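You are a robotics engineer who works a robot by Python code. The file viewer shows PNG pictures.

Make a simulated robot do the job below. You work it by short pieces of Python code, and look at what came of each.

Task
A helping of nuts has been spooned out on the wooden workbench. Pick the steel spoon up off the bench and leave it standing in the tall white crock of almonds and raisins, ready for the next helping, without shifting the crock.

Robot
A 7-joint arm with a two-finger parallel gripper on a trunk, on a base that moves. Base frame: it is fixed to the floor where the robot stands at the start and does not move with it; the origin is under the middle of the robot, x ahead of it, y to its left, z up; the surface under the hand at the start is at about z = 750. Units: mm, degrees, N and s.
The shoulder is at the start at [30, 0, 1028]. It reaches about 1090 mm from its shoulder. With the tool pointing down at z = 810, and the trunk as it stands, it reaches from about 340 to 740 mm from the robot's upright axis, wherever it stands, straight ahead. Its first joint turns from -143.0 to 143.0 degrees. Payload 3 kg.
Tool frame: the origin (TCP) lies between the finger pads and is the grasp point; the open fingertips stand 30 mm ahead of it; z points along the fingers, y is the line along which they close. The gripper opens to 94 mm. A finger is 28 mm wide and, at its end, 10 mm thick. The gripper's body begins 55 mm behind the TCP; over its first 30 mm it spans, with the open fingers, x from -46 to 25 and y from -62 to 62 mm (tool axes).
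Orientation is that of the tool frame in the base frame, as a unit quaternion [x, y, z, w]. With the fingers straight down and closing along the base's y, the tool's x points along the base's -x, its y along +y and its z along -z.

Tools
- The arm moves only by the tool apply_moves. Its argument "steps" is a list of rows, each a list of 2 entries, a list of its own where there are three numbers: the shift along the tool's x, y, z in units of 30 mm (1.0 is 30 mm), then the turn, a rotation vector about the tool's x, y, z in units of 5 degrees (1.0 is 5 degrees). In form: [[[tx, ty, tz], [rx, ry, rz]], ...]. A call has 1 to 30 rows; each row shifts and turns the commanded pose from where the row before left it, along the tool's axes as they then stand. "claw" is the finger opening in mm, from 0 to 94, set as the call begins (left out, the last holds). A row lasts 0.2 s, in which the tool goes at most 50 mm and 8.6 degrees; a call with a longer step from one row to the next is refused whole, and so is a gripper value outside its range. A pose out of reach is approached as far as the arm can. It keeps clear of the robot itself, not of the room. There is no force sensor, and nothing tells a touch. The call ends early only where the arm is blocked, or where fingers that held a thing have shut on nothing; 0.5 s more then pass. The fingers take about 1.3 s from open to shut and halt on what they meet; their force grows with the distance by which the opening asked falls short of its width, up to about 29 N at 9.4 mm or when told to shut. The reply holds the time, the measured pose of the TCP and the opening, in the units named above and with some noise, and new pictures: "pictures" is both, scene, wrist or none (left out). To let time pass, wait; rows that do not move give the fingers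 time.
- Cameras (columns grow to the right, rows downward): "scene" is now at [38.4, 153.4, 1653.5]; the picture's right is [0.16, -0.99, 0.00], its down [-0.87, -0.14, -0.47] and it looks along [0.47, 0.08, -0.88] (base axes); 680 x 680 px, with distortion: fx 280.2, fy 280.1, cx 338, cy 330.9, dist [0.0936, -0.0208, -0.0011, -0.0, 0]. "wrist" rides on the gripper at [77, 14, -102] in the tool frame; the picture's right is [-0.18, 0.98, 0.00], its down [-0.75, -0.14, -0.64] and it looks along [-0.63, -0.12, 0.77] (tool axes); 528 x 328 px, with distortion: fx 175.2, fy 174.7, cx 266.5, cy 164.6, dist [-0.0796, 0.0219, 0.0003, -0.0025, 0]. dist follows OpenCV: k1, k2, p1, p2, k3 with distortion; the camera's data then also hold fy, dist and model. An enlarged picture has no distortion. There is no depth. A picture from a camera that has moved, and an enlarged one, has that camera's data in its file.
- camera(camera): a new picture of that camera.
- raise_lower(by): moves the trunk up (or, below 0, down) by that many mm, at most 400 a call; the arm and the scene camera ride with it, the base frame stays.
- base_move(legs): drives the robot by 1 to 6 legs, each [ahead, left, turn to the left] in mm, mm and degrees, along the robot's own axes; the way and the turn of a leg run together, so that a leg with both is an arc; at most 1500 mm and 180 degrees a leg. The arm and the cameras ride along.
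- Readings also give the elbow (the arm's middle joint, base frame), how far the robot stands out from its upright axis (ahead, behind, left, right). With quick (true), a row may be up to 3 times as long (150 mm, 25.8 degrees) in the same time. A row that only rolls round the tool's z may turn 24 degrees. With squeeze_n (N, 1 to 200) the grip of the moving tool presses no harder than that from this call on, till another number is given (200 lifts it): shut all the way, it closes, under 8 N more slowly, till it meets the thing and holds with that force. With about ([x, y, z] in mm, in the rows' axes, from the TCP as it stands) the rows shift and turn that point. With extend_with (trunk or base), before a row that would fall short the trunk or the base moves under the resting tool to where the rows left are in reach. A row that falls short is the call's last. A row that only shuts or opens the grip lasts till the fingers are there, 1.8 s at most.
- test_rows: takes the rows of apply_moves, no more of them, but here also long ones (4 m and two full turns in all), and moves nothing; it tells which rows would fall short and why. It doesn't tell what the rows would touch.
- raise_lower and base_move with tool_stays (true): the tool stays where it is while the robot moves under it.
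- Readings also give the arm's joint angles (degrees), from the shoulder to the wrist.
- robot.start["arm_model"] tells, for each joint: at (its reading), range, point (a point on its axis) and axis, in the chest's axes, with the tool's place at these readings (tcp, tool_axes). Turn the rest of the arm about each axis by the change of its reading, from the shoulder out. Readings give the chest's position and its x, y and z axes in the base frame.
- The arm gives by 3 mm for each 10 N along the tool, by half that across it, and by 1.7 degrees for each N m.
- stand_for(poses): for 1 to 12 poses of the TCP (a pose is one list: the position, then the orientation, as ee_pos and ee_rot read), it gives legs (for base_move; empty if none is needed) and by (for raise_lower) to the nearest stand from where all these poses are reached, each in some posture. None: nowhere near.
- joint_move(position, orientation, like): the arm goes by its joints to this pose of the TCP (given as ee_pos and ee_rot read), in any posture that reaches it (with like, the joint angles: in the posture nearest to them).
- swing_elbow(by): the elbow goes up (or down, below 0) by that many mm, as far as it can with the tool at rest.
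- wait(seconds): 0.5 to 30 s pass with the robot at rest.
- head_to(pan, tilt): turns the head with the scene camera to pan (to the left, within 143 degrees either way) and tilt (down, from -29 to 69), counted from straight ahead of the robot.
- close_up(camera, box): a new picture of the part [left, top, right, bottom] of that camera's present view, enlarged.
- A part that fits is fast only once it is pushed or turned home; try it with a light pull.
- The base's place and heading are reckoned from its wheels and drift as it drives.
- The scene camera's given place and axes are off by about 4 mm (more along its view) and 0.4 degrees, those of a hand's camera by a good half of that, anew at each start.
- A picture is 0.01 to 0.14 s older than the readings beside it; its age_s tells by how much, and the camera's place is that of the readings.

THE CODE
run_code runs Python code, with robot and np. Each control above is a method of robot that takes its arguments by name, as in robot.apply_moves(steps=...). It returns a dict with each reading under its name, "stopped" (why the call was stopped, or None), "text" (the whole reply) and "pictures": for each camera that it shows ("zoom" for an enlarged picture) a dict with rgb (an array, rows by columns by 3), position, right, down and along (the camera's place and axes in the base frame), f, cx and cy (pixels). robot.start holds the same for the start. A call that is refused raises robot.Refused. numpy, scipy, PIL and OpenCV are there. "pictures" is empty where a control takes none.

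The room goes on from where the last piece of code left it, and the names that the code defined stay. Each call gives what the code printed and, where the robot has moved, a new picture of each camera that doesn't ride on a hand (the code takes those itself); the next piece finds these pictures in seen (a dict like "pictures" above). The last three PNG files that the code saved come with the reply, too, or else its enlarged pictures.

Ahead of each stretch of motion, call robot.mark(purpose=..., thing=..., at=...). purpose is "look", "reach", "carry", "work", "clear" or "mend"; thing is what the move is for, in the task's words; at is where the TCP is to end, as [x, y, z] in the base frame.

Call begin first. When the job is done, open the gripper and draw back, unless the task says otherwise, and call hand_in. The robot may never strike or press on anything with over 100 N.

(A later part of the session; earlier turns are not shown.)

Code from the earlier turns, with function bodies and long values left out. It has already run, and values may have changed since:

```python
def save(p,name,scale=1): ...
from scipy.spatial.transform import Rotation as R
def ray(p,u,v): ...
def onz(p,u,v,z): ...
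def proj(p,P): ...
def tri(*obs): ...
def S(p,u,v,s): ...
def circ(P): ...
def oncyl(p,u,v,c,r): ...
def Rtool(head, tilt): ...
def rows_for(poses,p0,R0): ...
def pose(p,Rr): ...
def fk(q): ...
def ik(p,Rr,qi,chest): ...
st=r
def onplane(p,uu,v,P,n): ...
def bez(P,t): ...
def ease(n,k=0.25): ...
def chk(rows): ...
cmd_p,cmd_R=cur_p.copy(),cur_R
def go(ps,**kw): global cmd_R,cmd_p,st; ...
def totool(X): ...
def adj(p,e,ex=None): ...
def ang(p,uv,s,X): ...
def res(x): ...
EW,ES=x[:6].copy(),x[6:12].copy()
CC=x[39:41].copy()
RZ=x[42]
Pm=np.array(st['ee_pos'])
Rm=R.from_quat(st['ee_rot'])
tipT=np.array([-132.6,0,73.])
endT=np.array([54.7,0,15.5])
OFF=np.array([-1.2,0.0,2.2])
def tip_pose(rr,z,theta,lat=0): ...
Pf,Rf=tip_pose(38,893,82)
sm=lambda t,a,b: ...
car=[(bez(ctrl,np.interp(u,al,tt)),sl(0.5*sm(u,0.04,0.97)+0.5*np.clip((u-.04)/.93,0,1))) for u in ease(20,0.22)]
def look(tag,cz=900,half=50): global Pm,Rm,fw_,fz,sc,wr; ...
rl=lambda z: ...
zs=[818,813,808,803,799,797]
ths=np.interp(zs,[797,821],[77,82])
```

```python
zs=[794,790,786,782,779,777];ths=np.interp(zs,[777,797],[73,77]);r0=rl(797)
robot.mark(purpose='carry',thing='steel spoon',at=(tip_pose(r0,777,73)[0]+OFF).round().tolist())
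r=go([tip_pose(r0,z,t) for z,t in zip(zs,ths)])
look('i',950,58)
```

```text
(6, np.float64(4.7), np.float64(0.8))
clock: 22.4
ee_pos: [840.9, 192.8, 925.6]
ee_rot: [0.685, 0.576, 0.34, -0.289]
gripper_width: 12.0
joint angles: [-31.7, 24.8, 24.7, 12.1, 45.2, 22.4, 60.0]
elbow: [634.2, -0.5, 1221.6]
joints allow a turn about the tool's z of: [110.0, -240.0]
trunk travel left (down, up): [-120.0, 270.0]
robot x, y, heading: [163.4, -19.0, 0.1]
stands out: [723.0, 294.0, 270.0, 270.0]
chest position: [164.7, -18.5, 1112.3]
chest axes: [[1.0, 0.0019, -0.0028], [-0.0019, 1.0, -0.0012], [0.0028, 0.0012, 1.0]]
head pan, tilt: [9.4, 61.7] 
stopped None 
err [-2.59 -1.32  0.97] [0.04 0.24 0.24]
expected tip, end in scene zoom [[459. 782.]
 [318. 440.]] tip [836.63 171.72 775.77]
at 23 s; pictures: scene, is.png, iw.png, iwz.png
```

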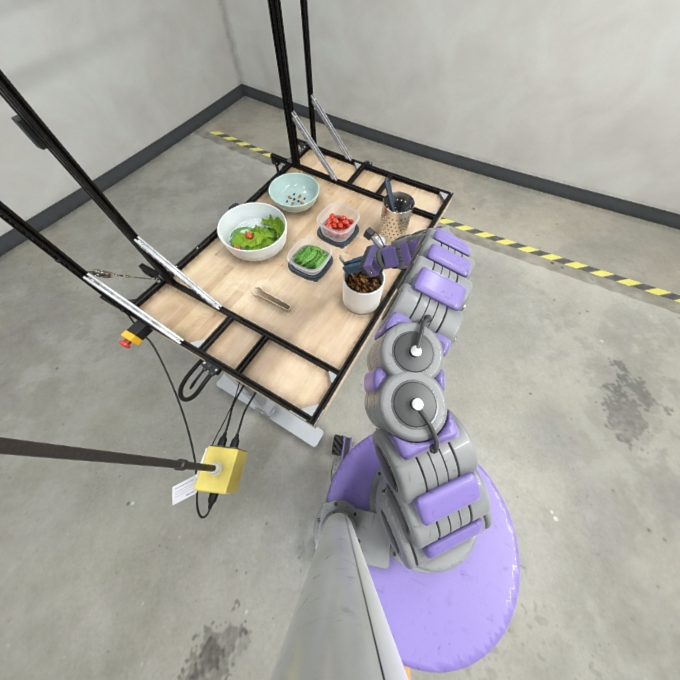

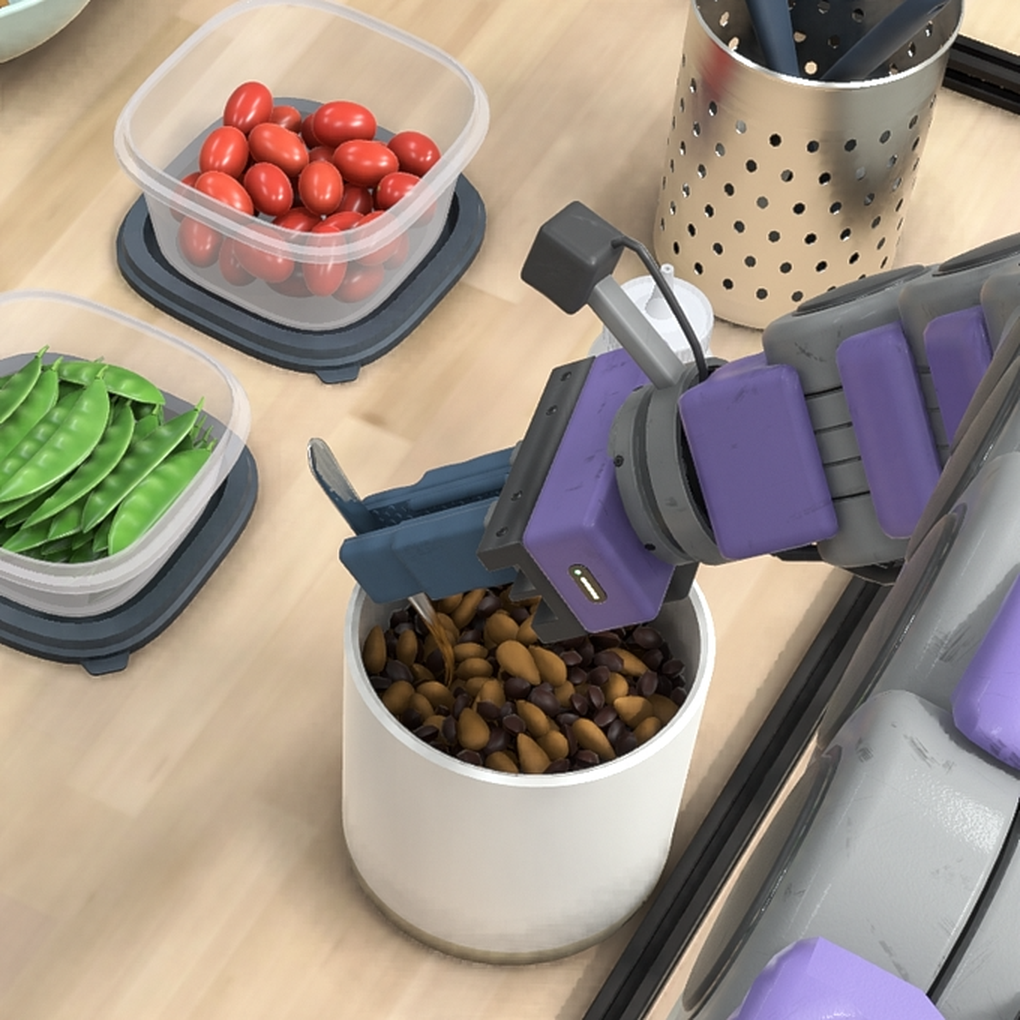

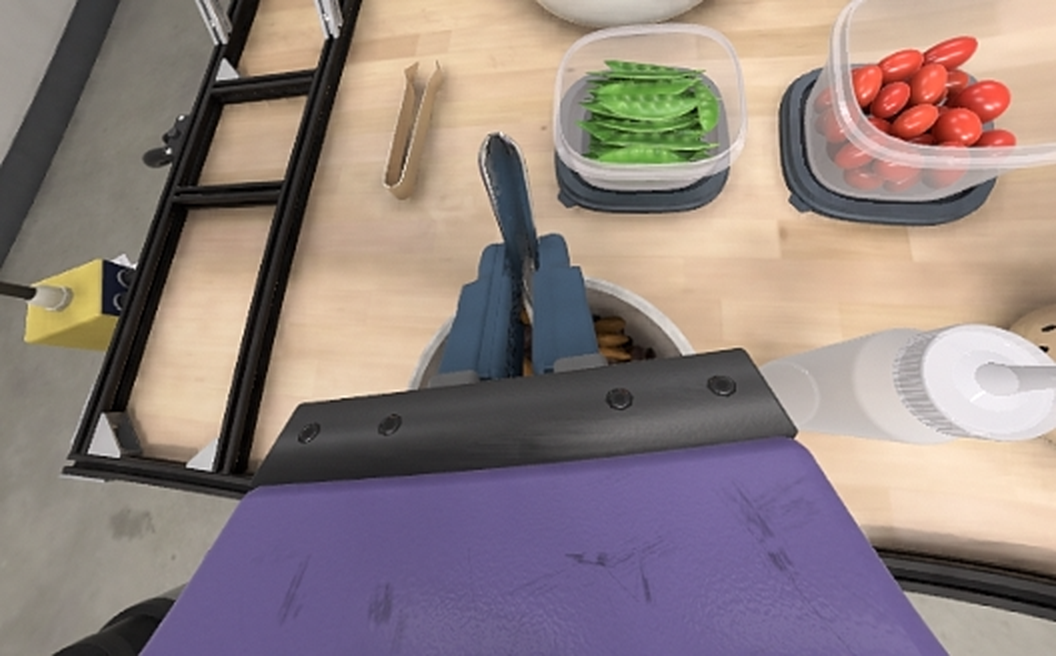

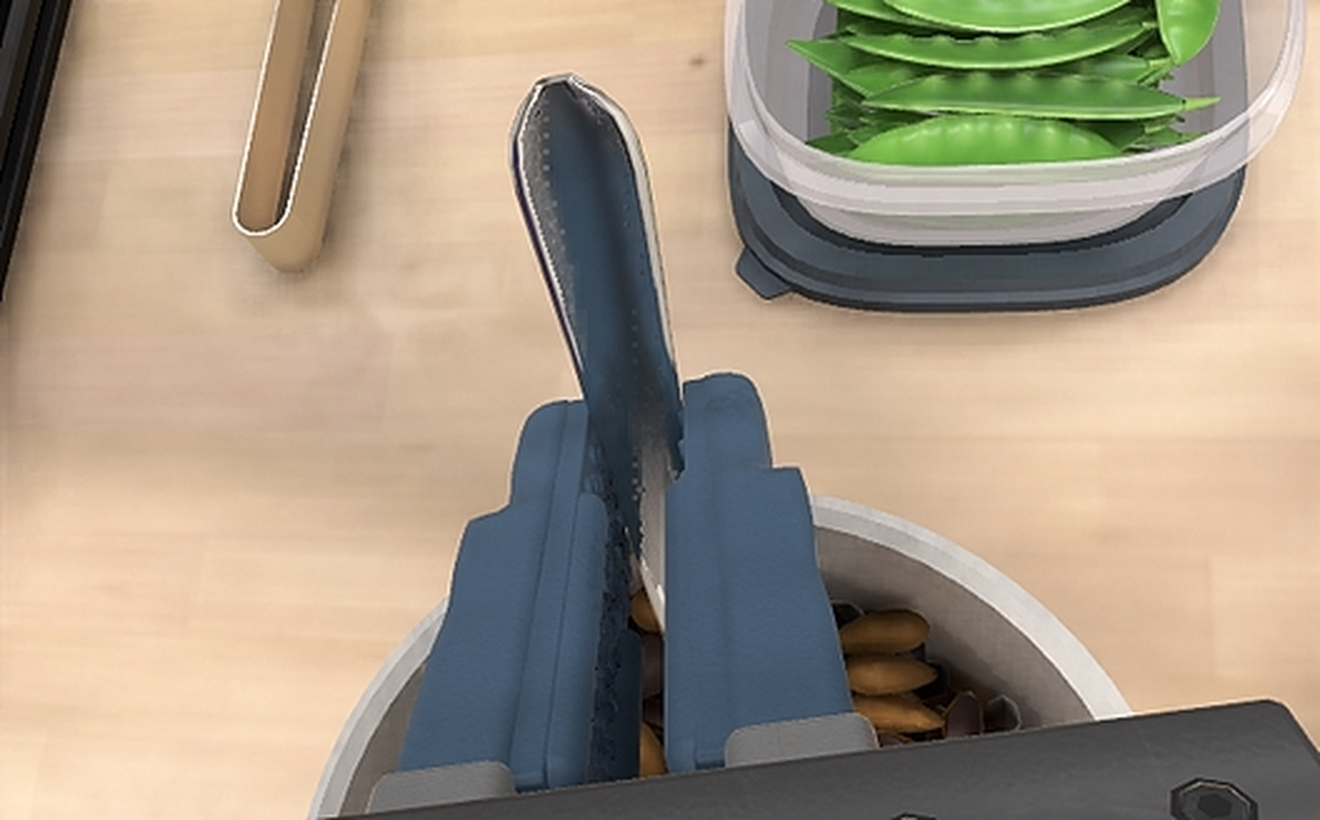

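```python
back=cmd_p-cmd_R.apply([0,0,110])+[0,0,60]
robot.mark(purpose='clear',thing='steel spoon',at=(back+OFF).round().tolist())
r=go([(cmd_p,cmd_R)],claw=45)
look('j',950,58)
```

```text
(1, np.float64(0.0), np.float64(0.0))
clock: 24.2
ee_pos: [841.3, 192.5, 925.8]
ee_rot: [0.686, 0.576, 0.34, -0.288]
gripper_width: 44.7
joint angles: [-31.7, 24.8, 24.6, 12.1, 45.1, 22.4, 60.1]
elbow: [634.2, -0.5, 1221.6]
joints allow a turn about the tool's z of: [110.0, -240.0]
trunk travel left (down, up): [-120.0, 270.0]
robot x, y, heading: [163.4, -19.0, 0.1]
stands out: [724.0, 293.0, 270.0, 270.0]
chest position: [165.0, -18.5, 1112.3]
chest axes: [[1.0, 0.0019, -0.0031], [-0.0019, 1.0, -0.0012], [0.0031, 0.0012, 1.0]]
head pan, tilt: [9.4, 61.7] 
stopped None 
err [-2.19 -1.62  1.17] [-0.07  0.21  0.14]
expected tip, end in scene zoom [[461. 780.]
 [319. 437.]] tip [837.06 171.14 776.01]
at 25 s; pictures: scene, js.png, jw.png, jwz.png
```

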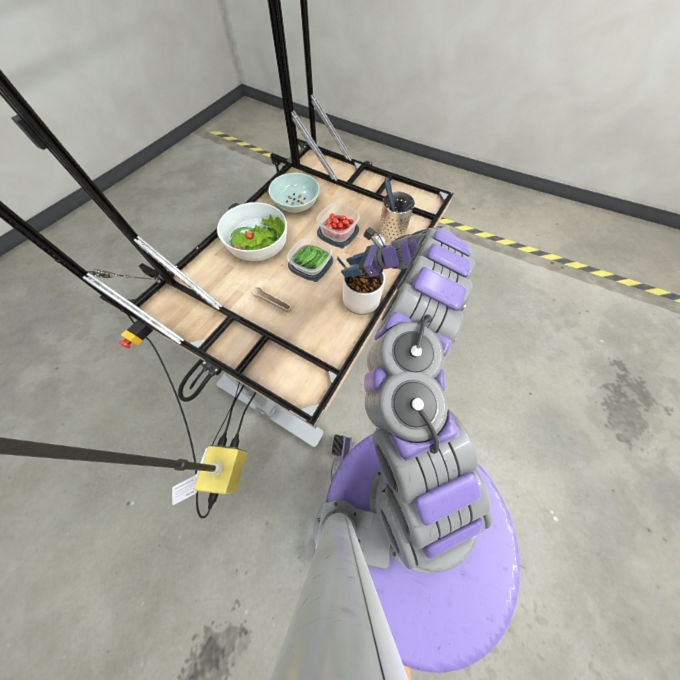

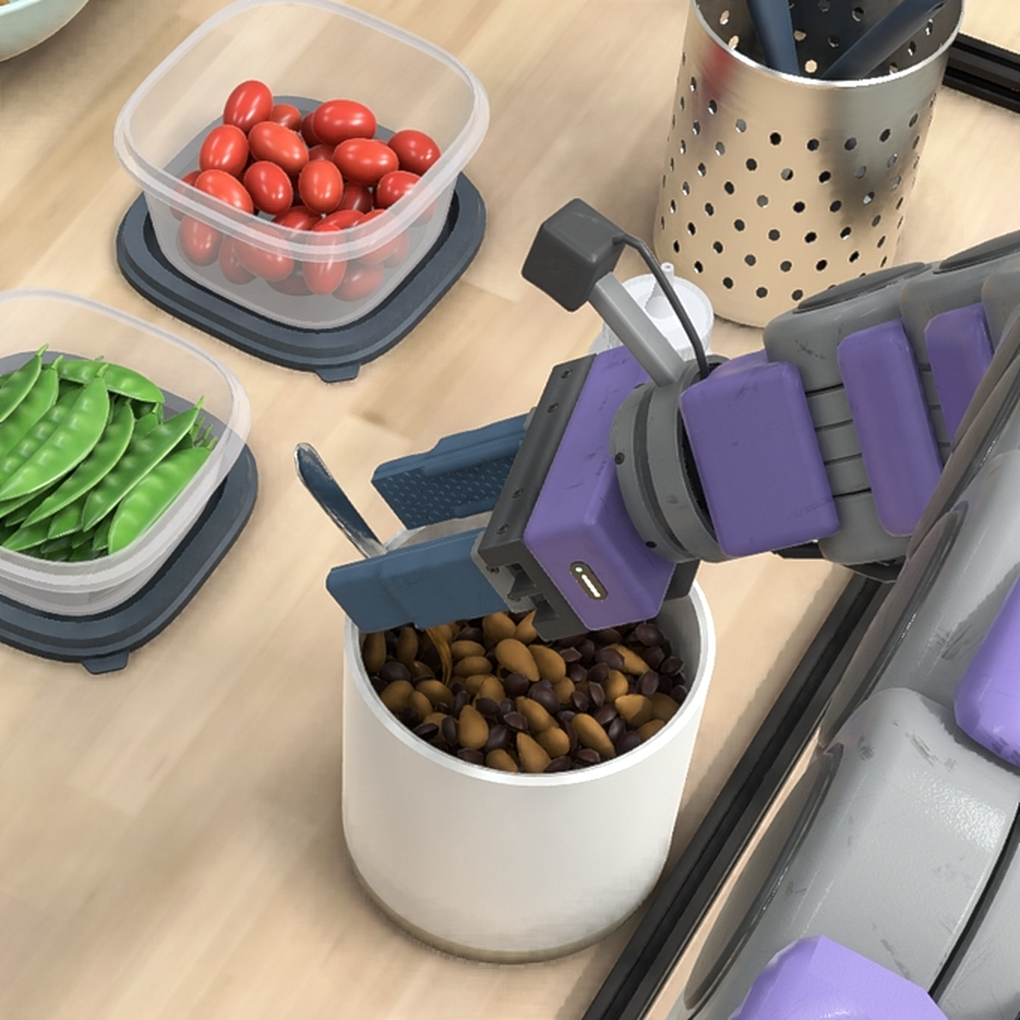

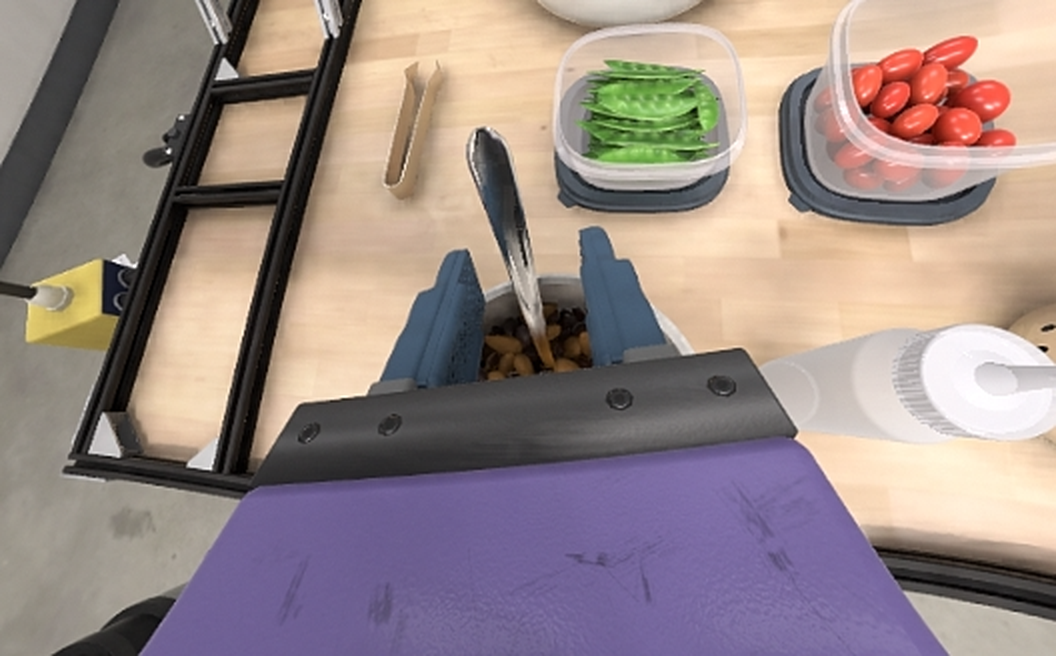

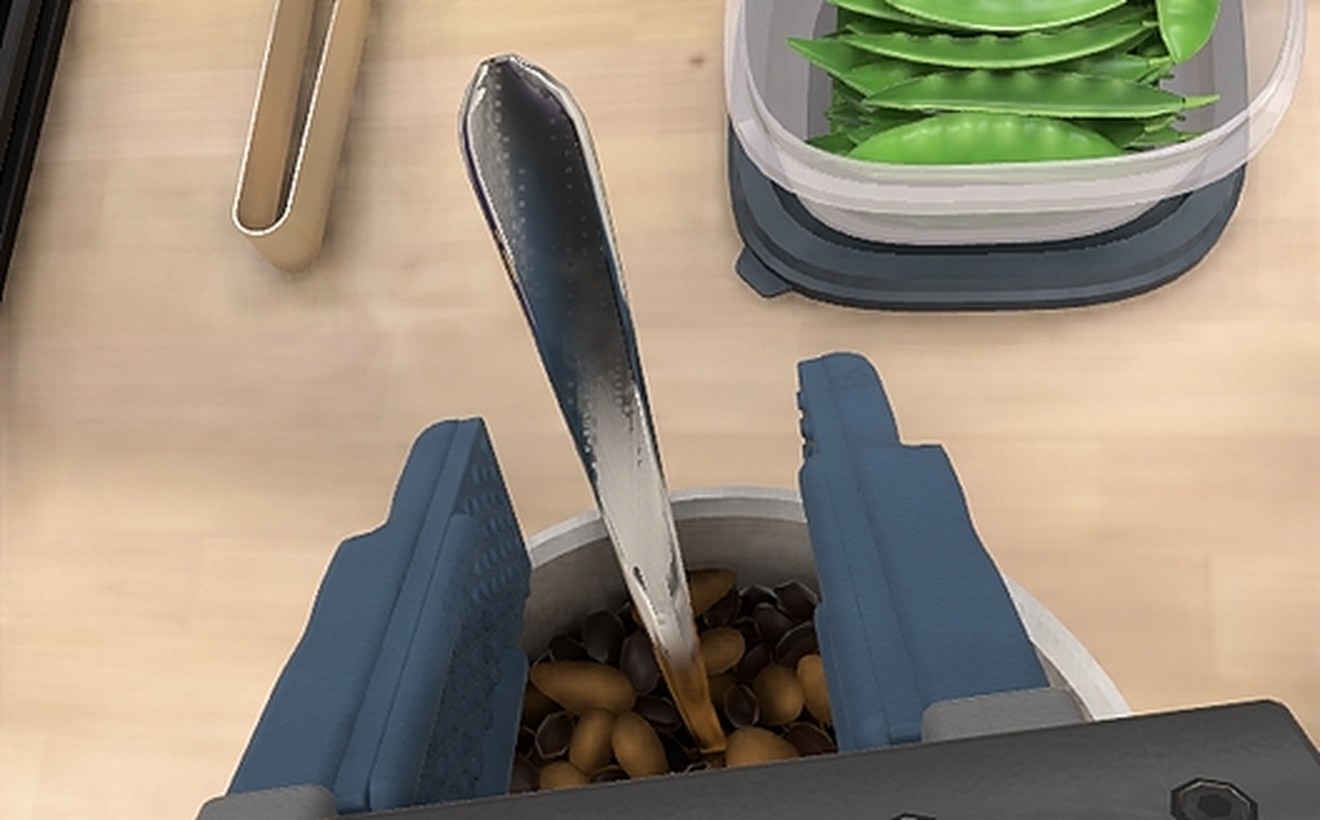

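```python
p0=cmd_p.copy()
ps=[(bez([p0,p0-cmd_R.apply([0,0,70]),back],t),cmd_R) for t in ease(9,0.35)]
t=robot.test_rows(steps=rows_for(ps,cmd_p,cmd_R))['text'];print(t)
if t.startswith('every row'):
    r=go(ps,claw=94)
    look('k',950,58)
```

```text
every row is in reach
(9, np.float64(27.6), np.float64(0.0))
clock: 30.0
ee_pos: [828.9, 106.3, 1051.6]
ee_rot: [0.686, 0.576, 0.339, -0.287]
gripper_width: 93.5
joint angles: [-20.7, 18.5, 23.9, 14.0, 28.6, 23.8, 68.3]
elbow: [601.7, -86.1, 1322.2]
joints allow a turn about the tool's z of: [110.0, -240.0]
trunk travel left (down, up): [-120.0, 270.0]
robot x, y, heading: [163.4, -19.0, 0.1]
stands out: [729.0, 293.0, 270.0, 270.0]
chest position: [164.8, -19.8, 1113.5]
chest axes: [[1.0, 0.0019, -0.0028], [-0.0019, 1.0, -0.0005], [0.0028, 0.0005, 1.0]]
head pan, tilt: [9.4, 61.7] 
stopped None 
err [ 0.67 -1.31  0.77] [-0.21  0.23  0.13]
expected tip, end in scene zoom [[698. 644.]
 [577. 224.]] tip [824.62  84.56 901.86]
at 31 s; pictures: scene, ks.png, kw.png, kwz.png
```

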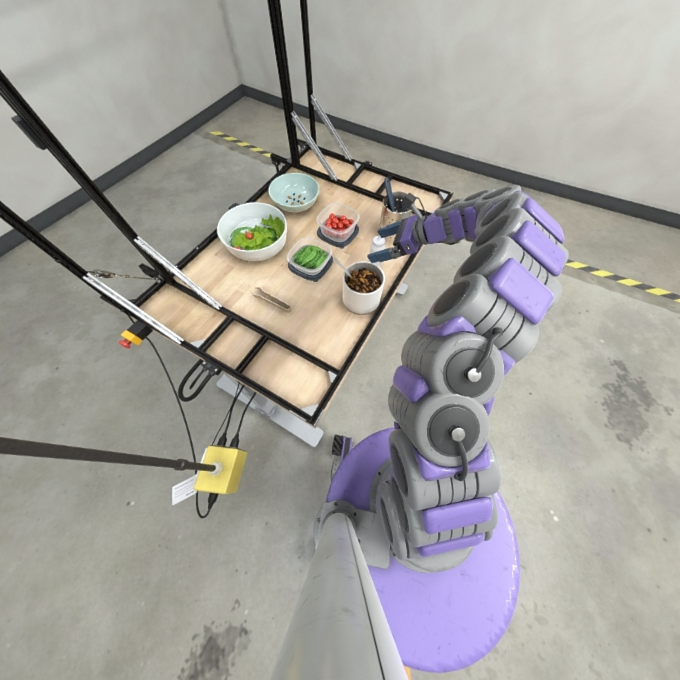

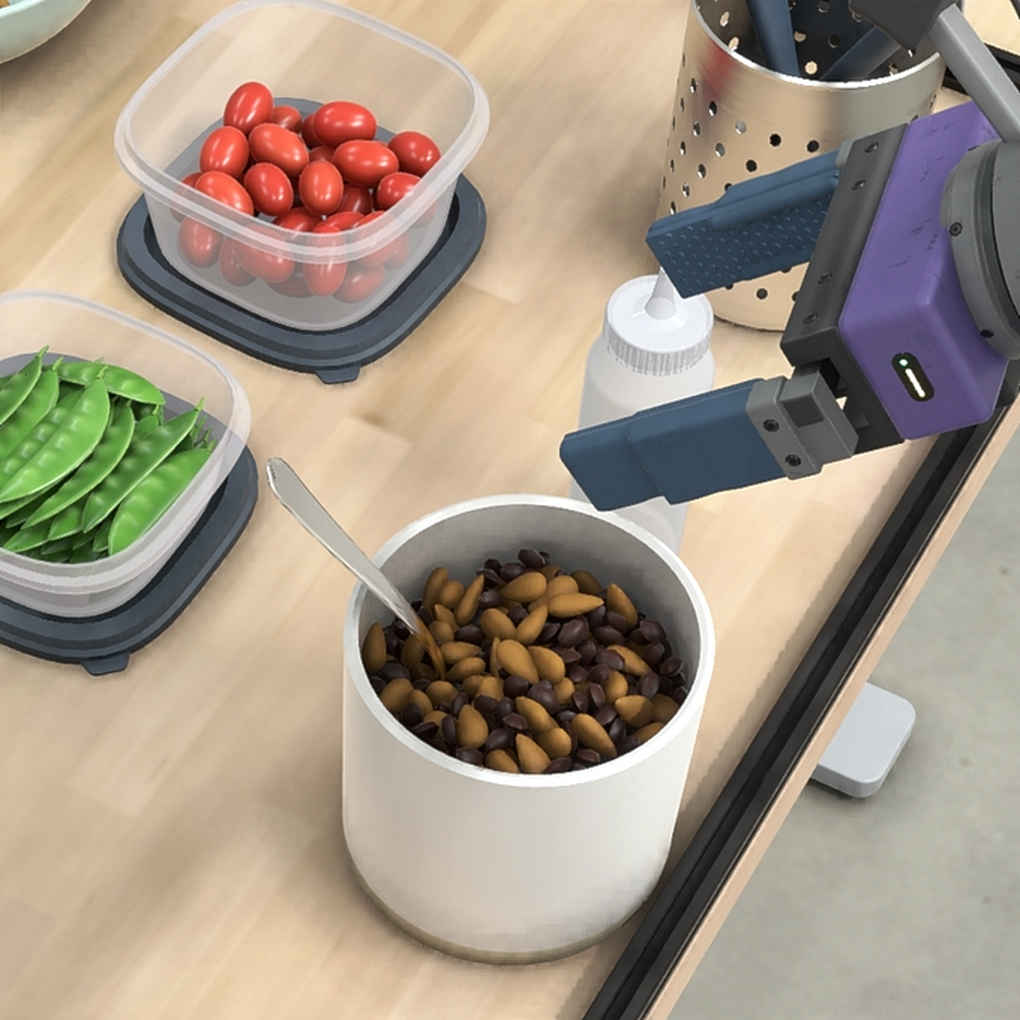

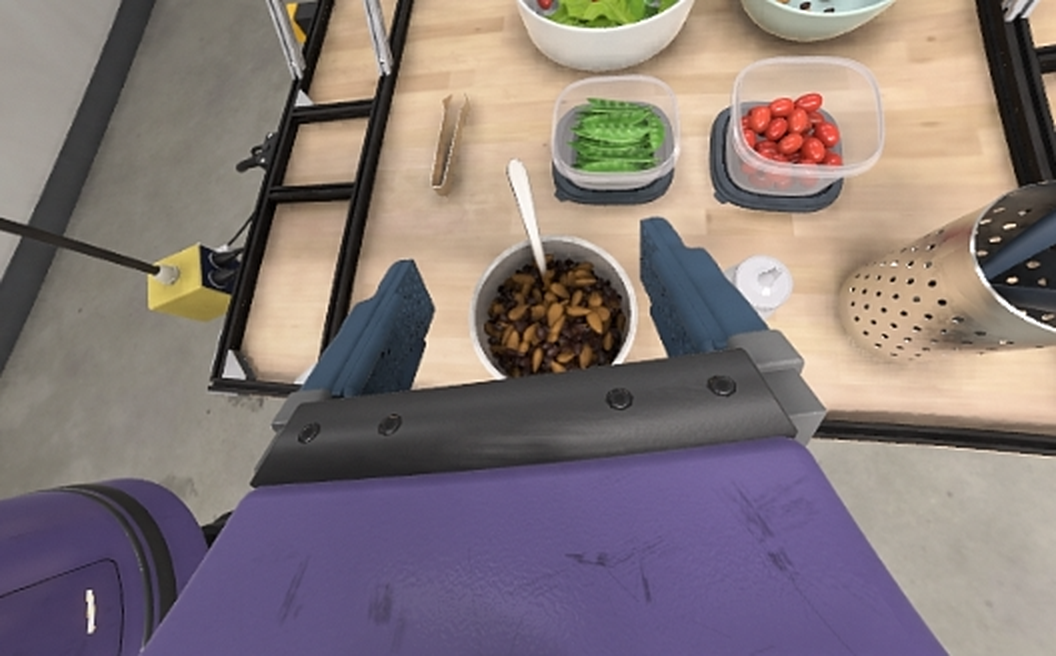

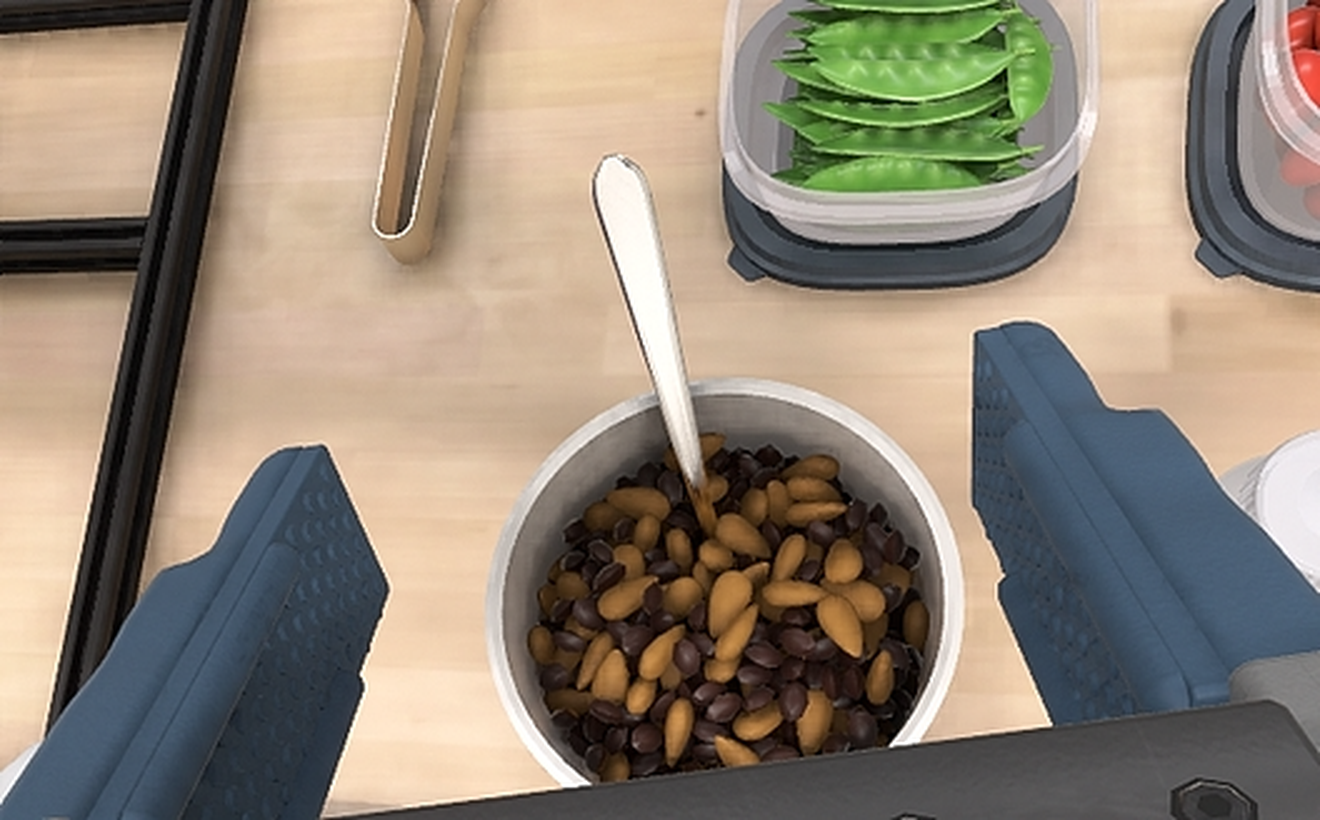

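```python
En,e1_=tri(S(adj(fz,ES),272,459,1.5),S(adj(fw_,EW),614,155,2.5))
Nk,e2_=tri(S(adj(fz,ES),441,677,1.5),S(adj(fw_,EW),709,532,2.5))
d=En-Nk;print(En,e1_,Nk,e2_,np.linalg.norm(d),'lean',np.degrees(np.arccos(d[2]/np.linalg.norm(d))))
k1=robot.close_up(camera='wrist',box=[220,70,330,190])['pictures']['zoom'];save(k1,'k1.png',2)
r=robot.wait(seconds=3);print(r['clock'])
k2=robot.close_up(camera='wrist',box=[220,70,330,190])['pictures']['zoom'];save(k2,'k2.png',2)
c=proj(sc,[836,160,950])[0]
k3=robot.close_up(camera='scene',box=[c[0]-58,c[1]-58,c[0]+58,c[1]+58])['pictures']['zoom'];save(k3,'k3.png',1.5)
```

```text
[844.41 254.55 952.62] [1.45, 1.45] [838.05 185.11 845.34] [2.31, 2.31] 127.95116725391131 lean 33.02534745210595
37.1
at 37 s; pictures: scene, k1.png, k2.png, k3.png
```

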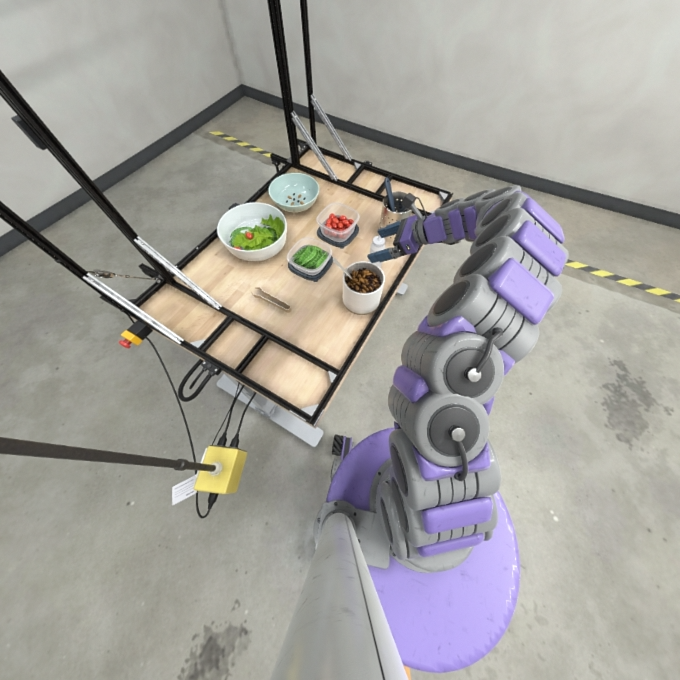

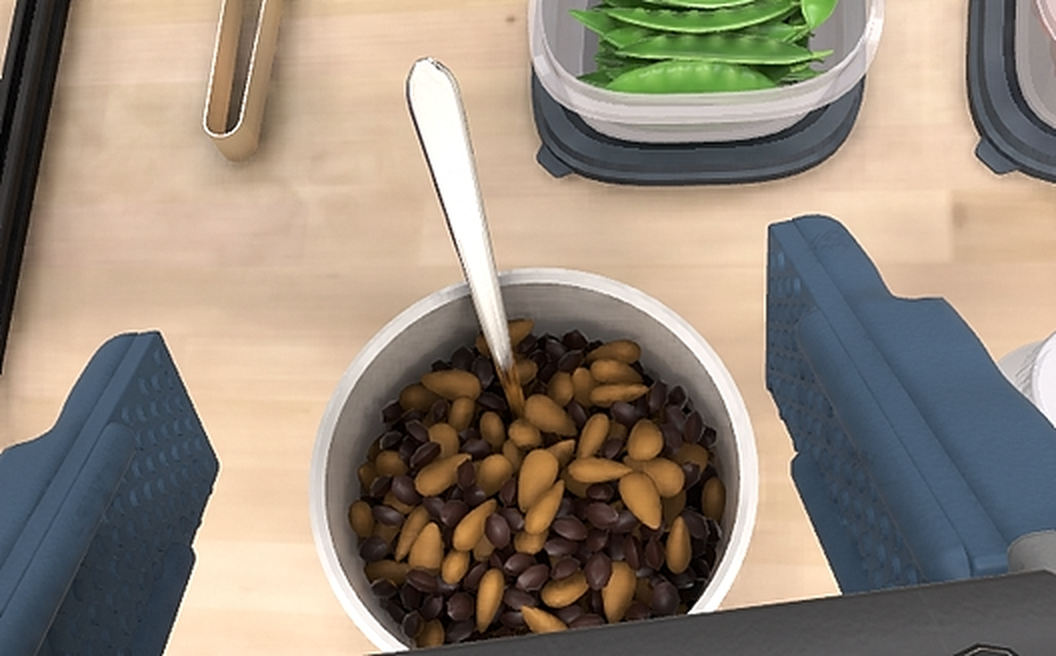

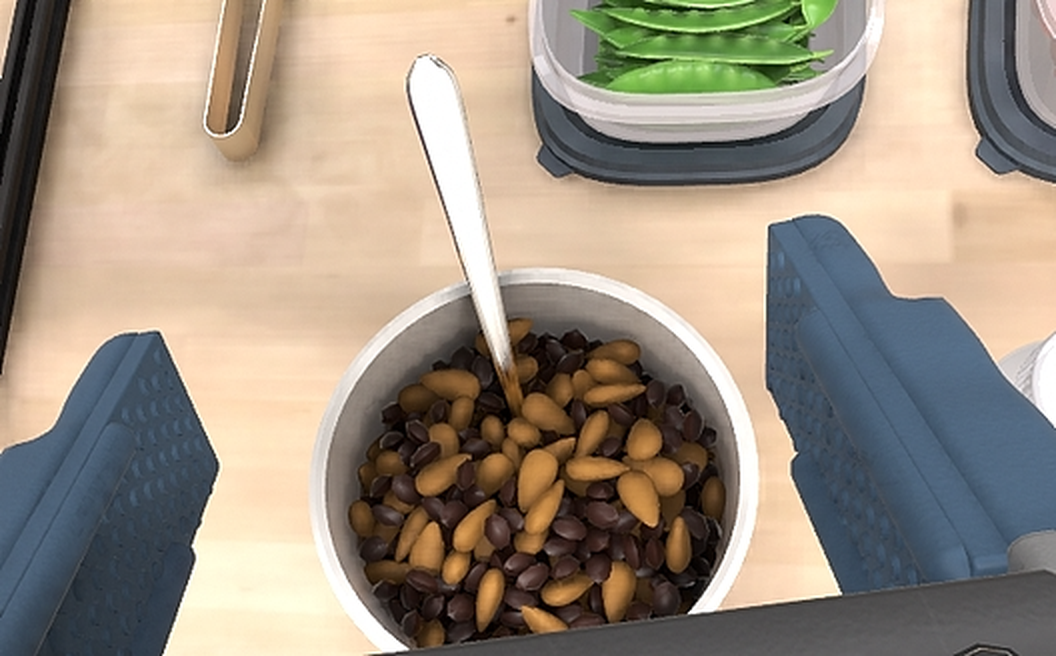

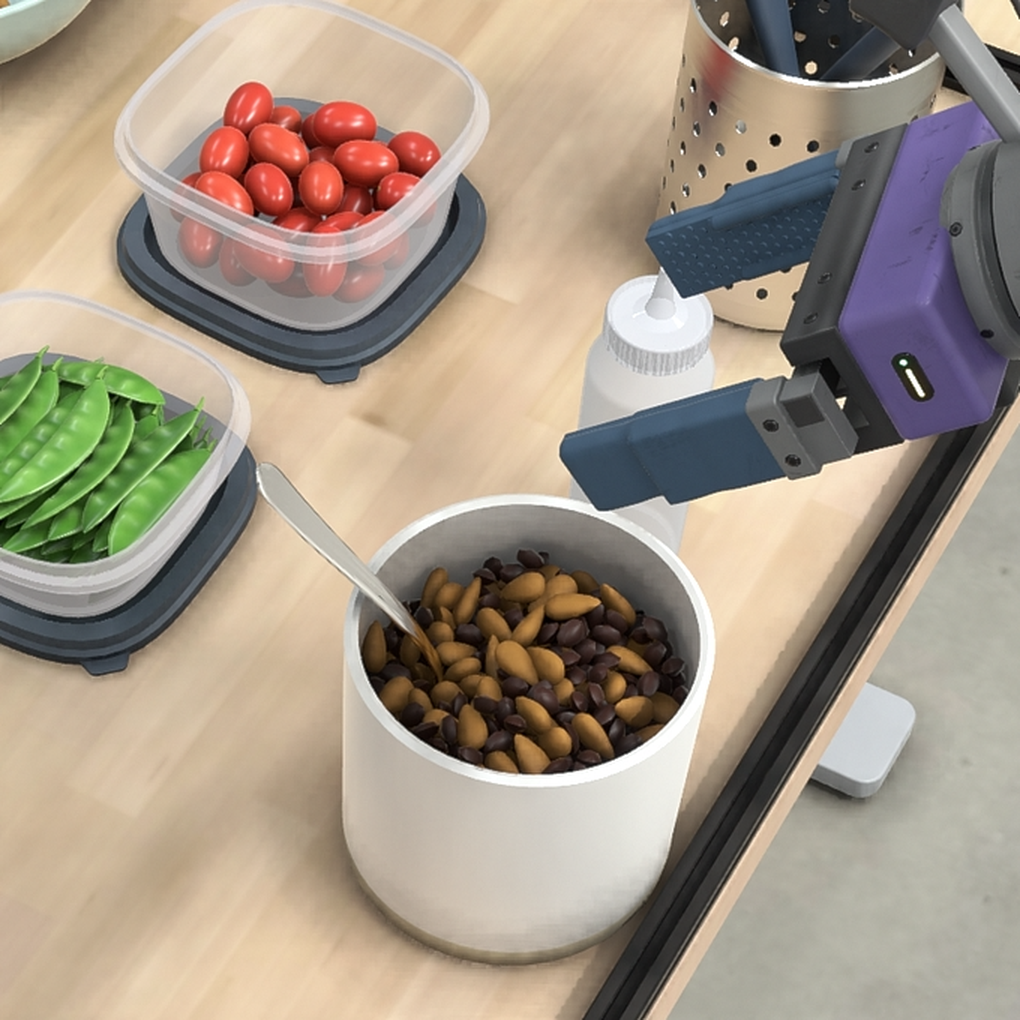

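```python
def snap(tag):
    a=robot.close_up(camera='wrist',box=[220,70,330,190])['pictures']['zoom']
    b=robot.close_up(camera='scene',box=[c[0]-58,c[1]-58,c[0]+58,c[1]+58])['pictures']['zoom']
    return a,b
r=robot.wait(seconds=6);print(r['clock']);l1,l2=snap('l');save(l2,'l2.png',1.5)
r=robot.wait(seconds=6);print(r['clock']);m1,m2=snap('m');save(m2,'m2.png',1.5);save(m1,'m1.png',2)
```

```text
46.2
52.8
at 53 s; pictures: scene, l2.png, m2.png, m1.png
```

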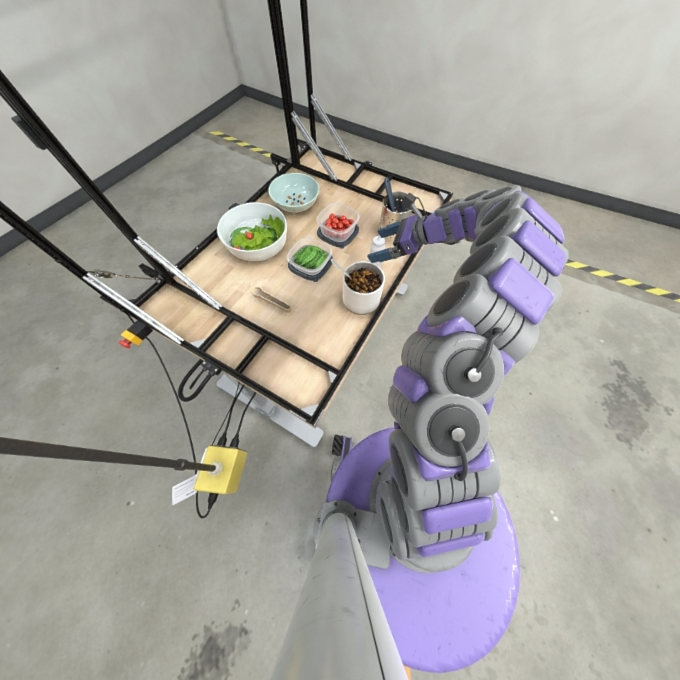

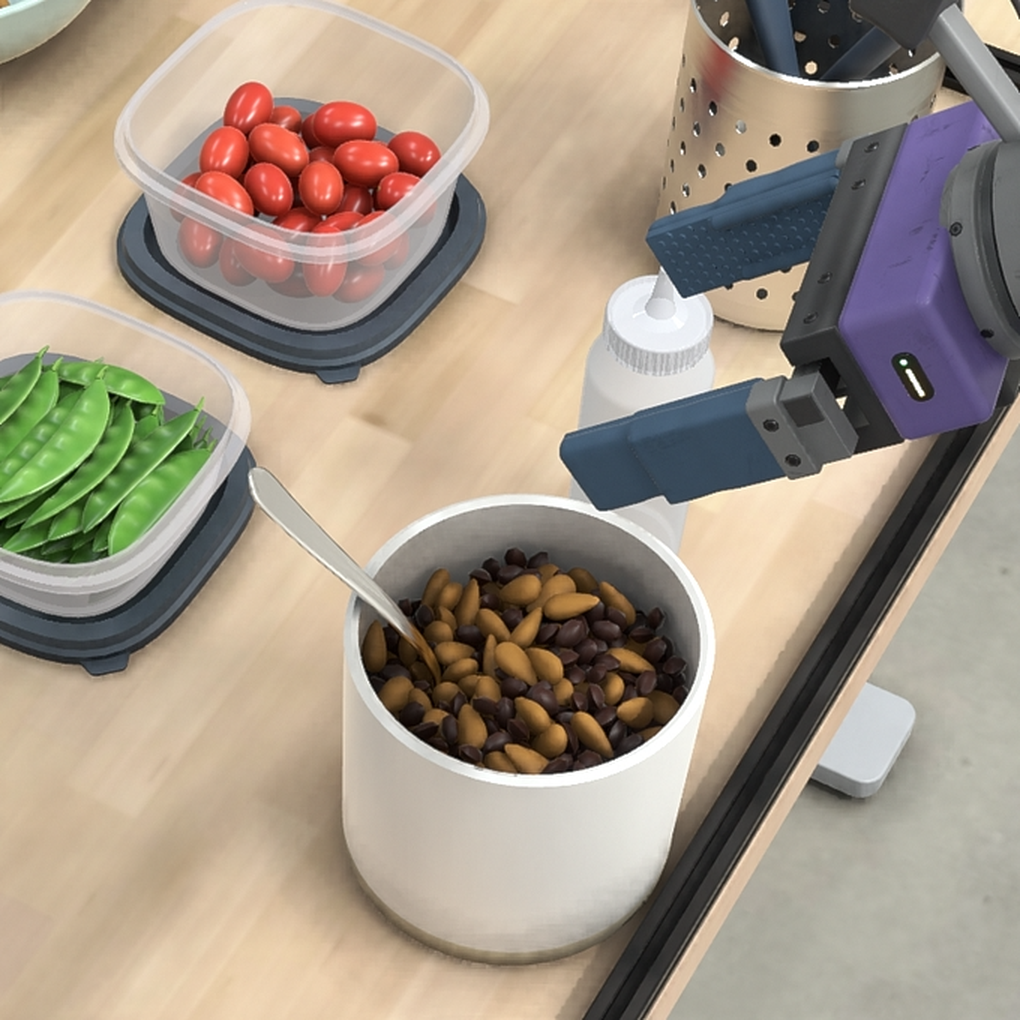

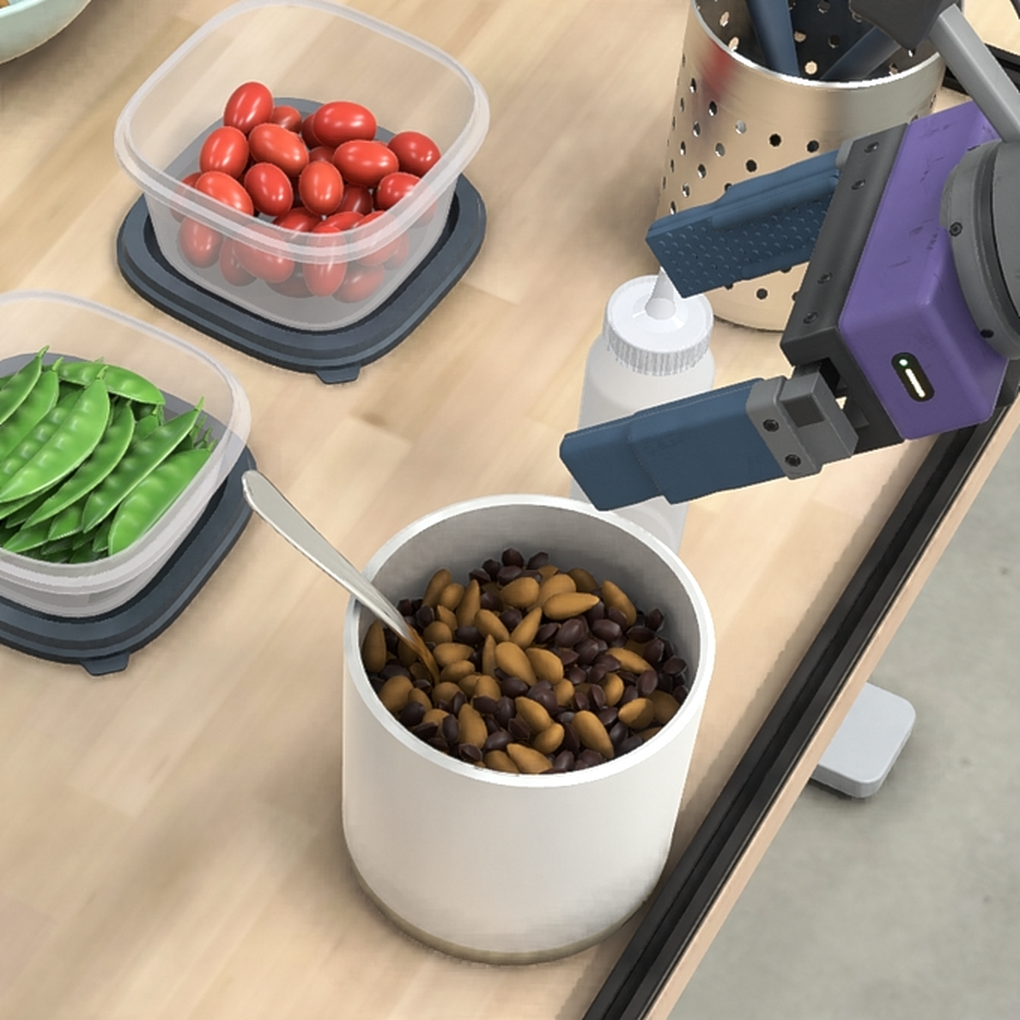

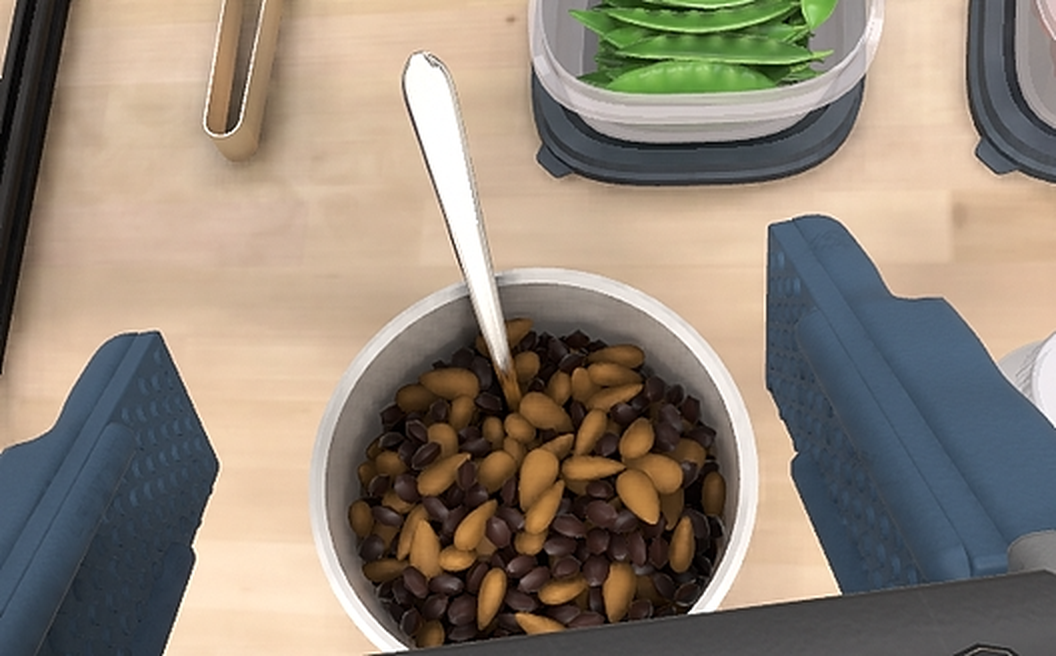

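```python
En,e1_=tri(S(adj(m2,ES),247,472,1.5),S(adj(m1,EW),422,52,2))
Nk,e2_=tri(S(adj(m2,ES),435,680,1.5),S(adj(m1,EW),515,408,2))
d=En-Nk;print(En,e1_,Nk,e2_,np.linalg.norm(d),'lean',np.degrees(np.arccos(d[2]/np.linalg.norm(d))))
nn=np.cross(d,[0,0,1]);nn/=np.linalg.norm(nn)
for uv in [(247,472),(280,514),(320,552),(360,587),(385,609),(410,636),(426,658),(435,680)]:
    X=onplane(*S(adj(m2,ES),*uv,1.5),En,nn);print(X,'r',round(np.linalg.norm(X[:2]-CC),1),'from end',round(np.linalg.norm(X-En)))
print('rim now',circ([onz(*S(adj(m2,ES),*q,1.5),RZ) for q in [(344,635),(380,552),(520,493),(660,540),(715,645),(670,742),(535,787),(400,741)]]),CC)
```

```text
[843.26 263.97 945.05] [1.36, 1.36] [837.2  187.5  844.05] [2.43, 2.43] 126.8240480065681 lean 37.21672577754301
[843.2  263.21 943.59] r 114.7 from end 2
[842.19 250.47 923.92] r 102.0 from end 25
[840.93 234.5  906.7 ] r 85.9 from end 48
[839.63 218.12 890.78] r 69.5 from end 71
[838.8  207.67 880.55] r 59.0 from end 86
[837.95 196.93 867.07] r 48.3 from end 103
[837.39 189.79 855.32] r 41.1 from end 117
[837.04 185.41 842.43] r 36.7 from end 129
rim now (array([835.22, 149.02]), np.float64(73.44970160854206)) [834.3  148.81]
at 53 s; pictures: none, as the robot has not moved
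```

Request:
hand_in()

```text
Handed in.
```

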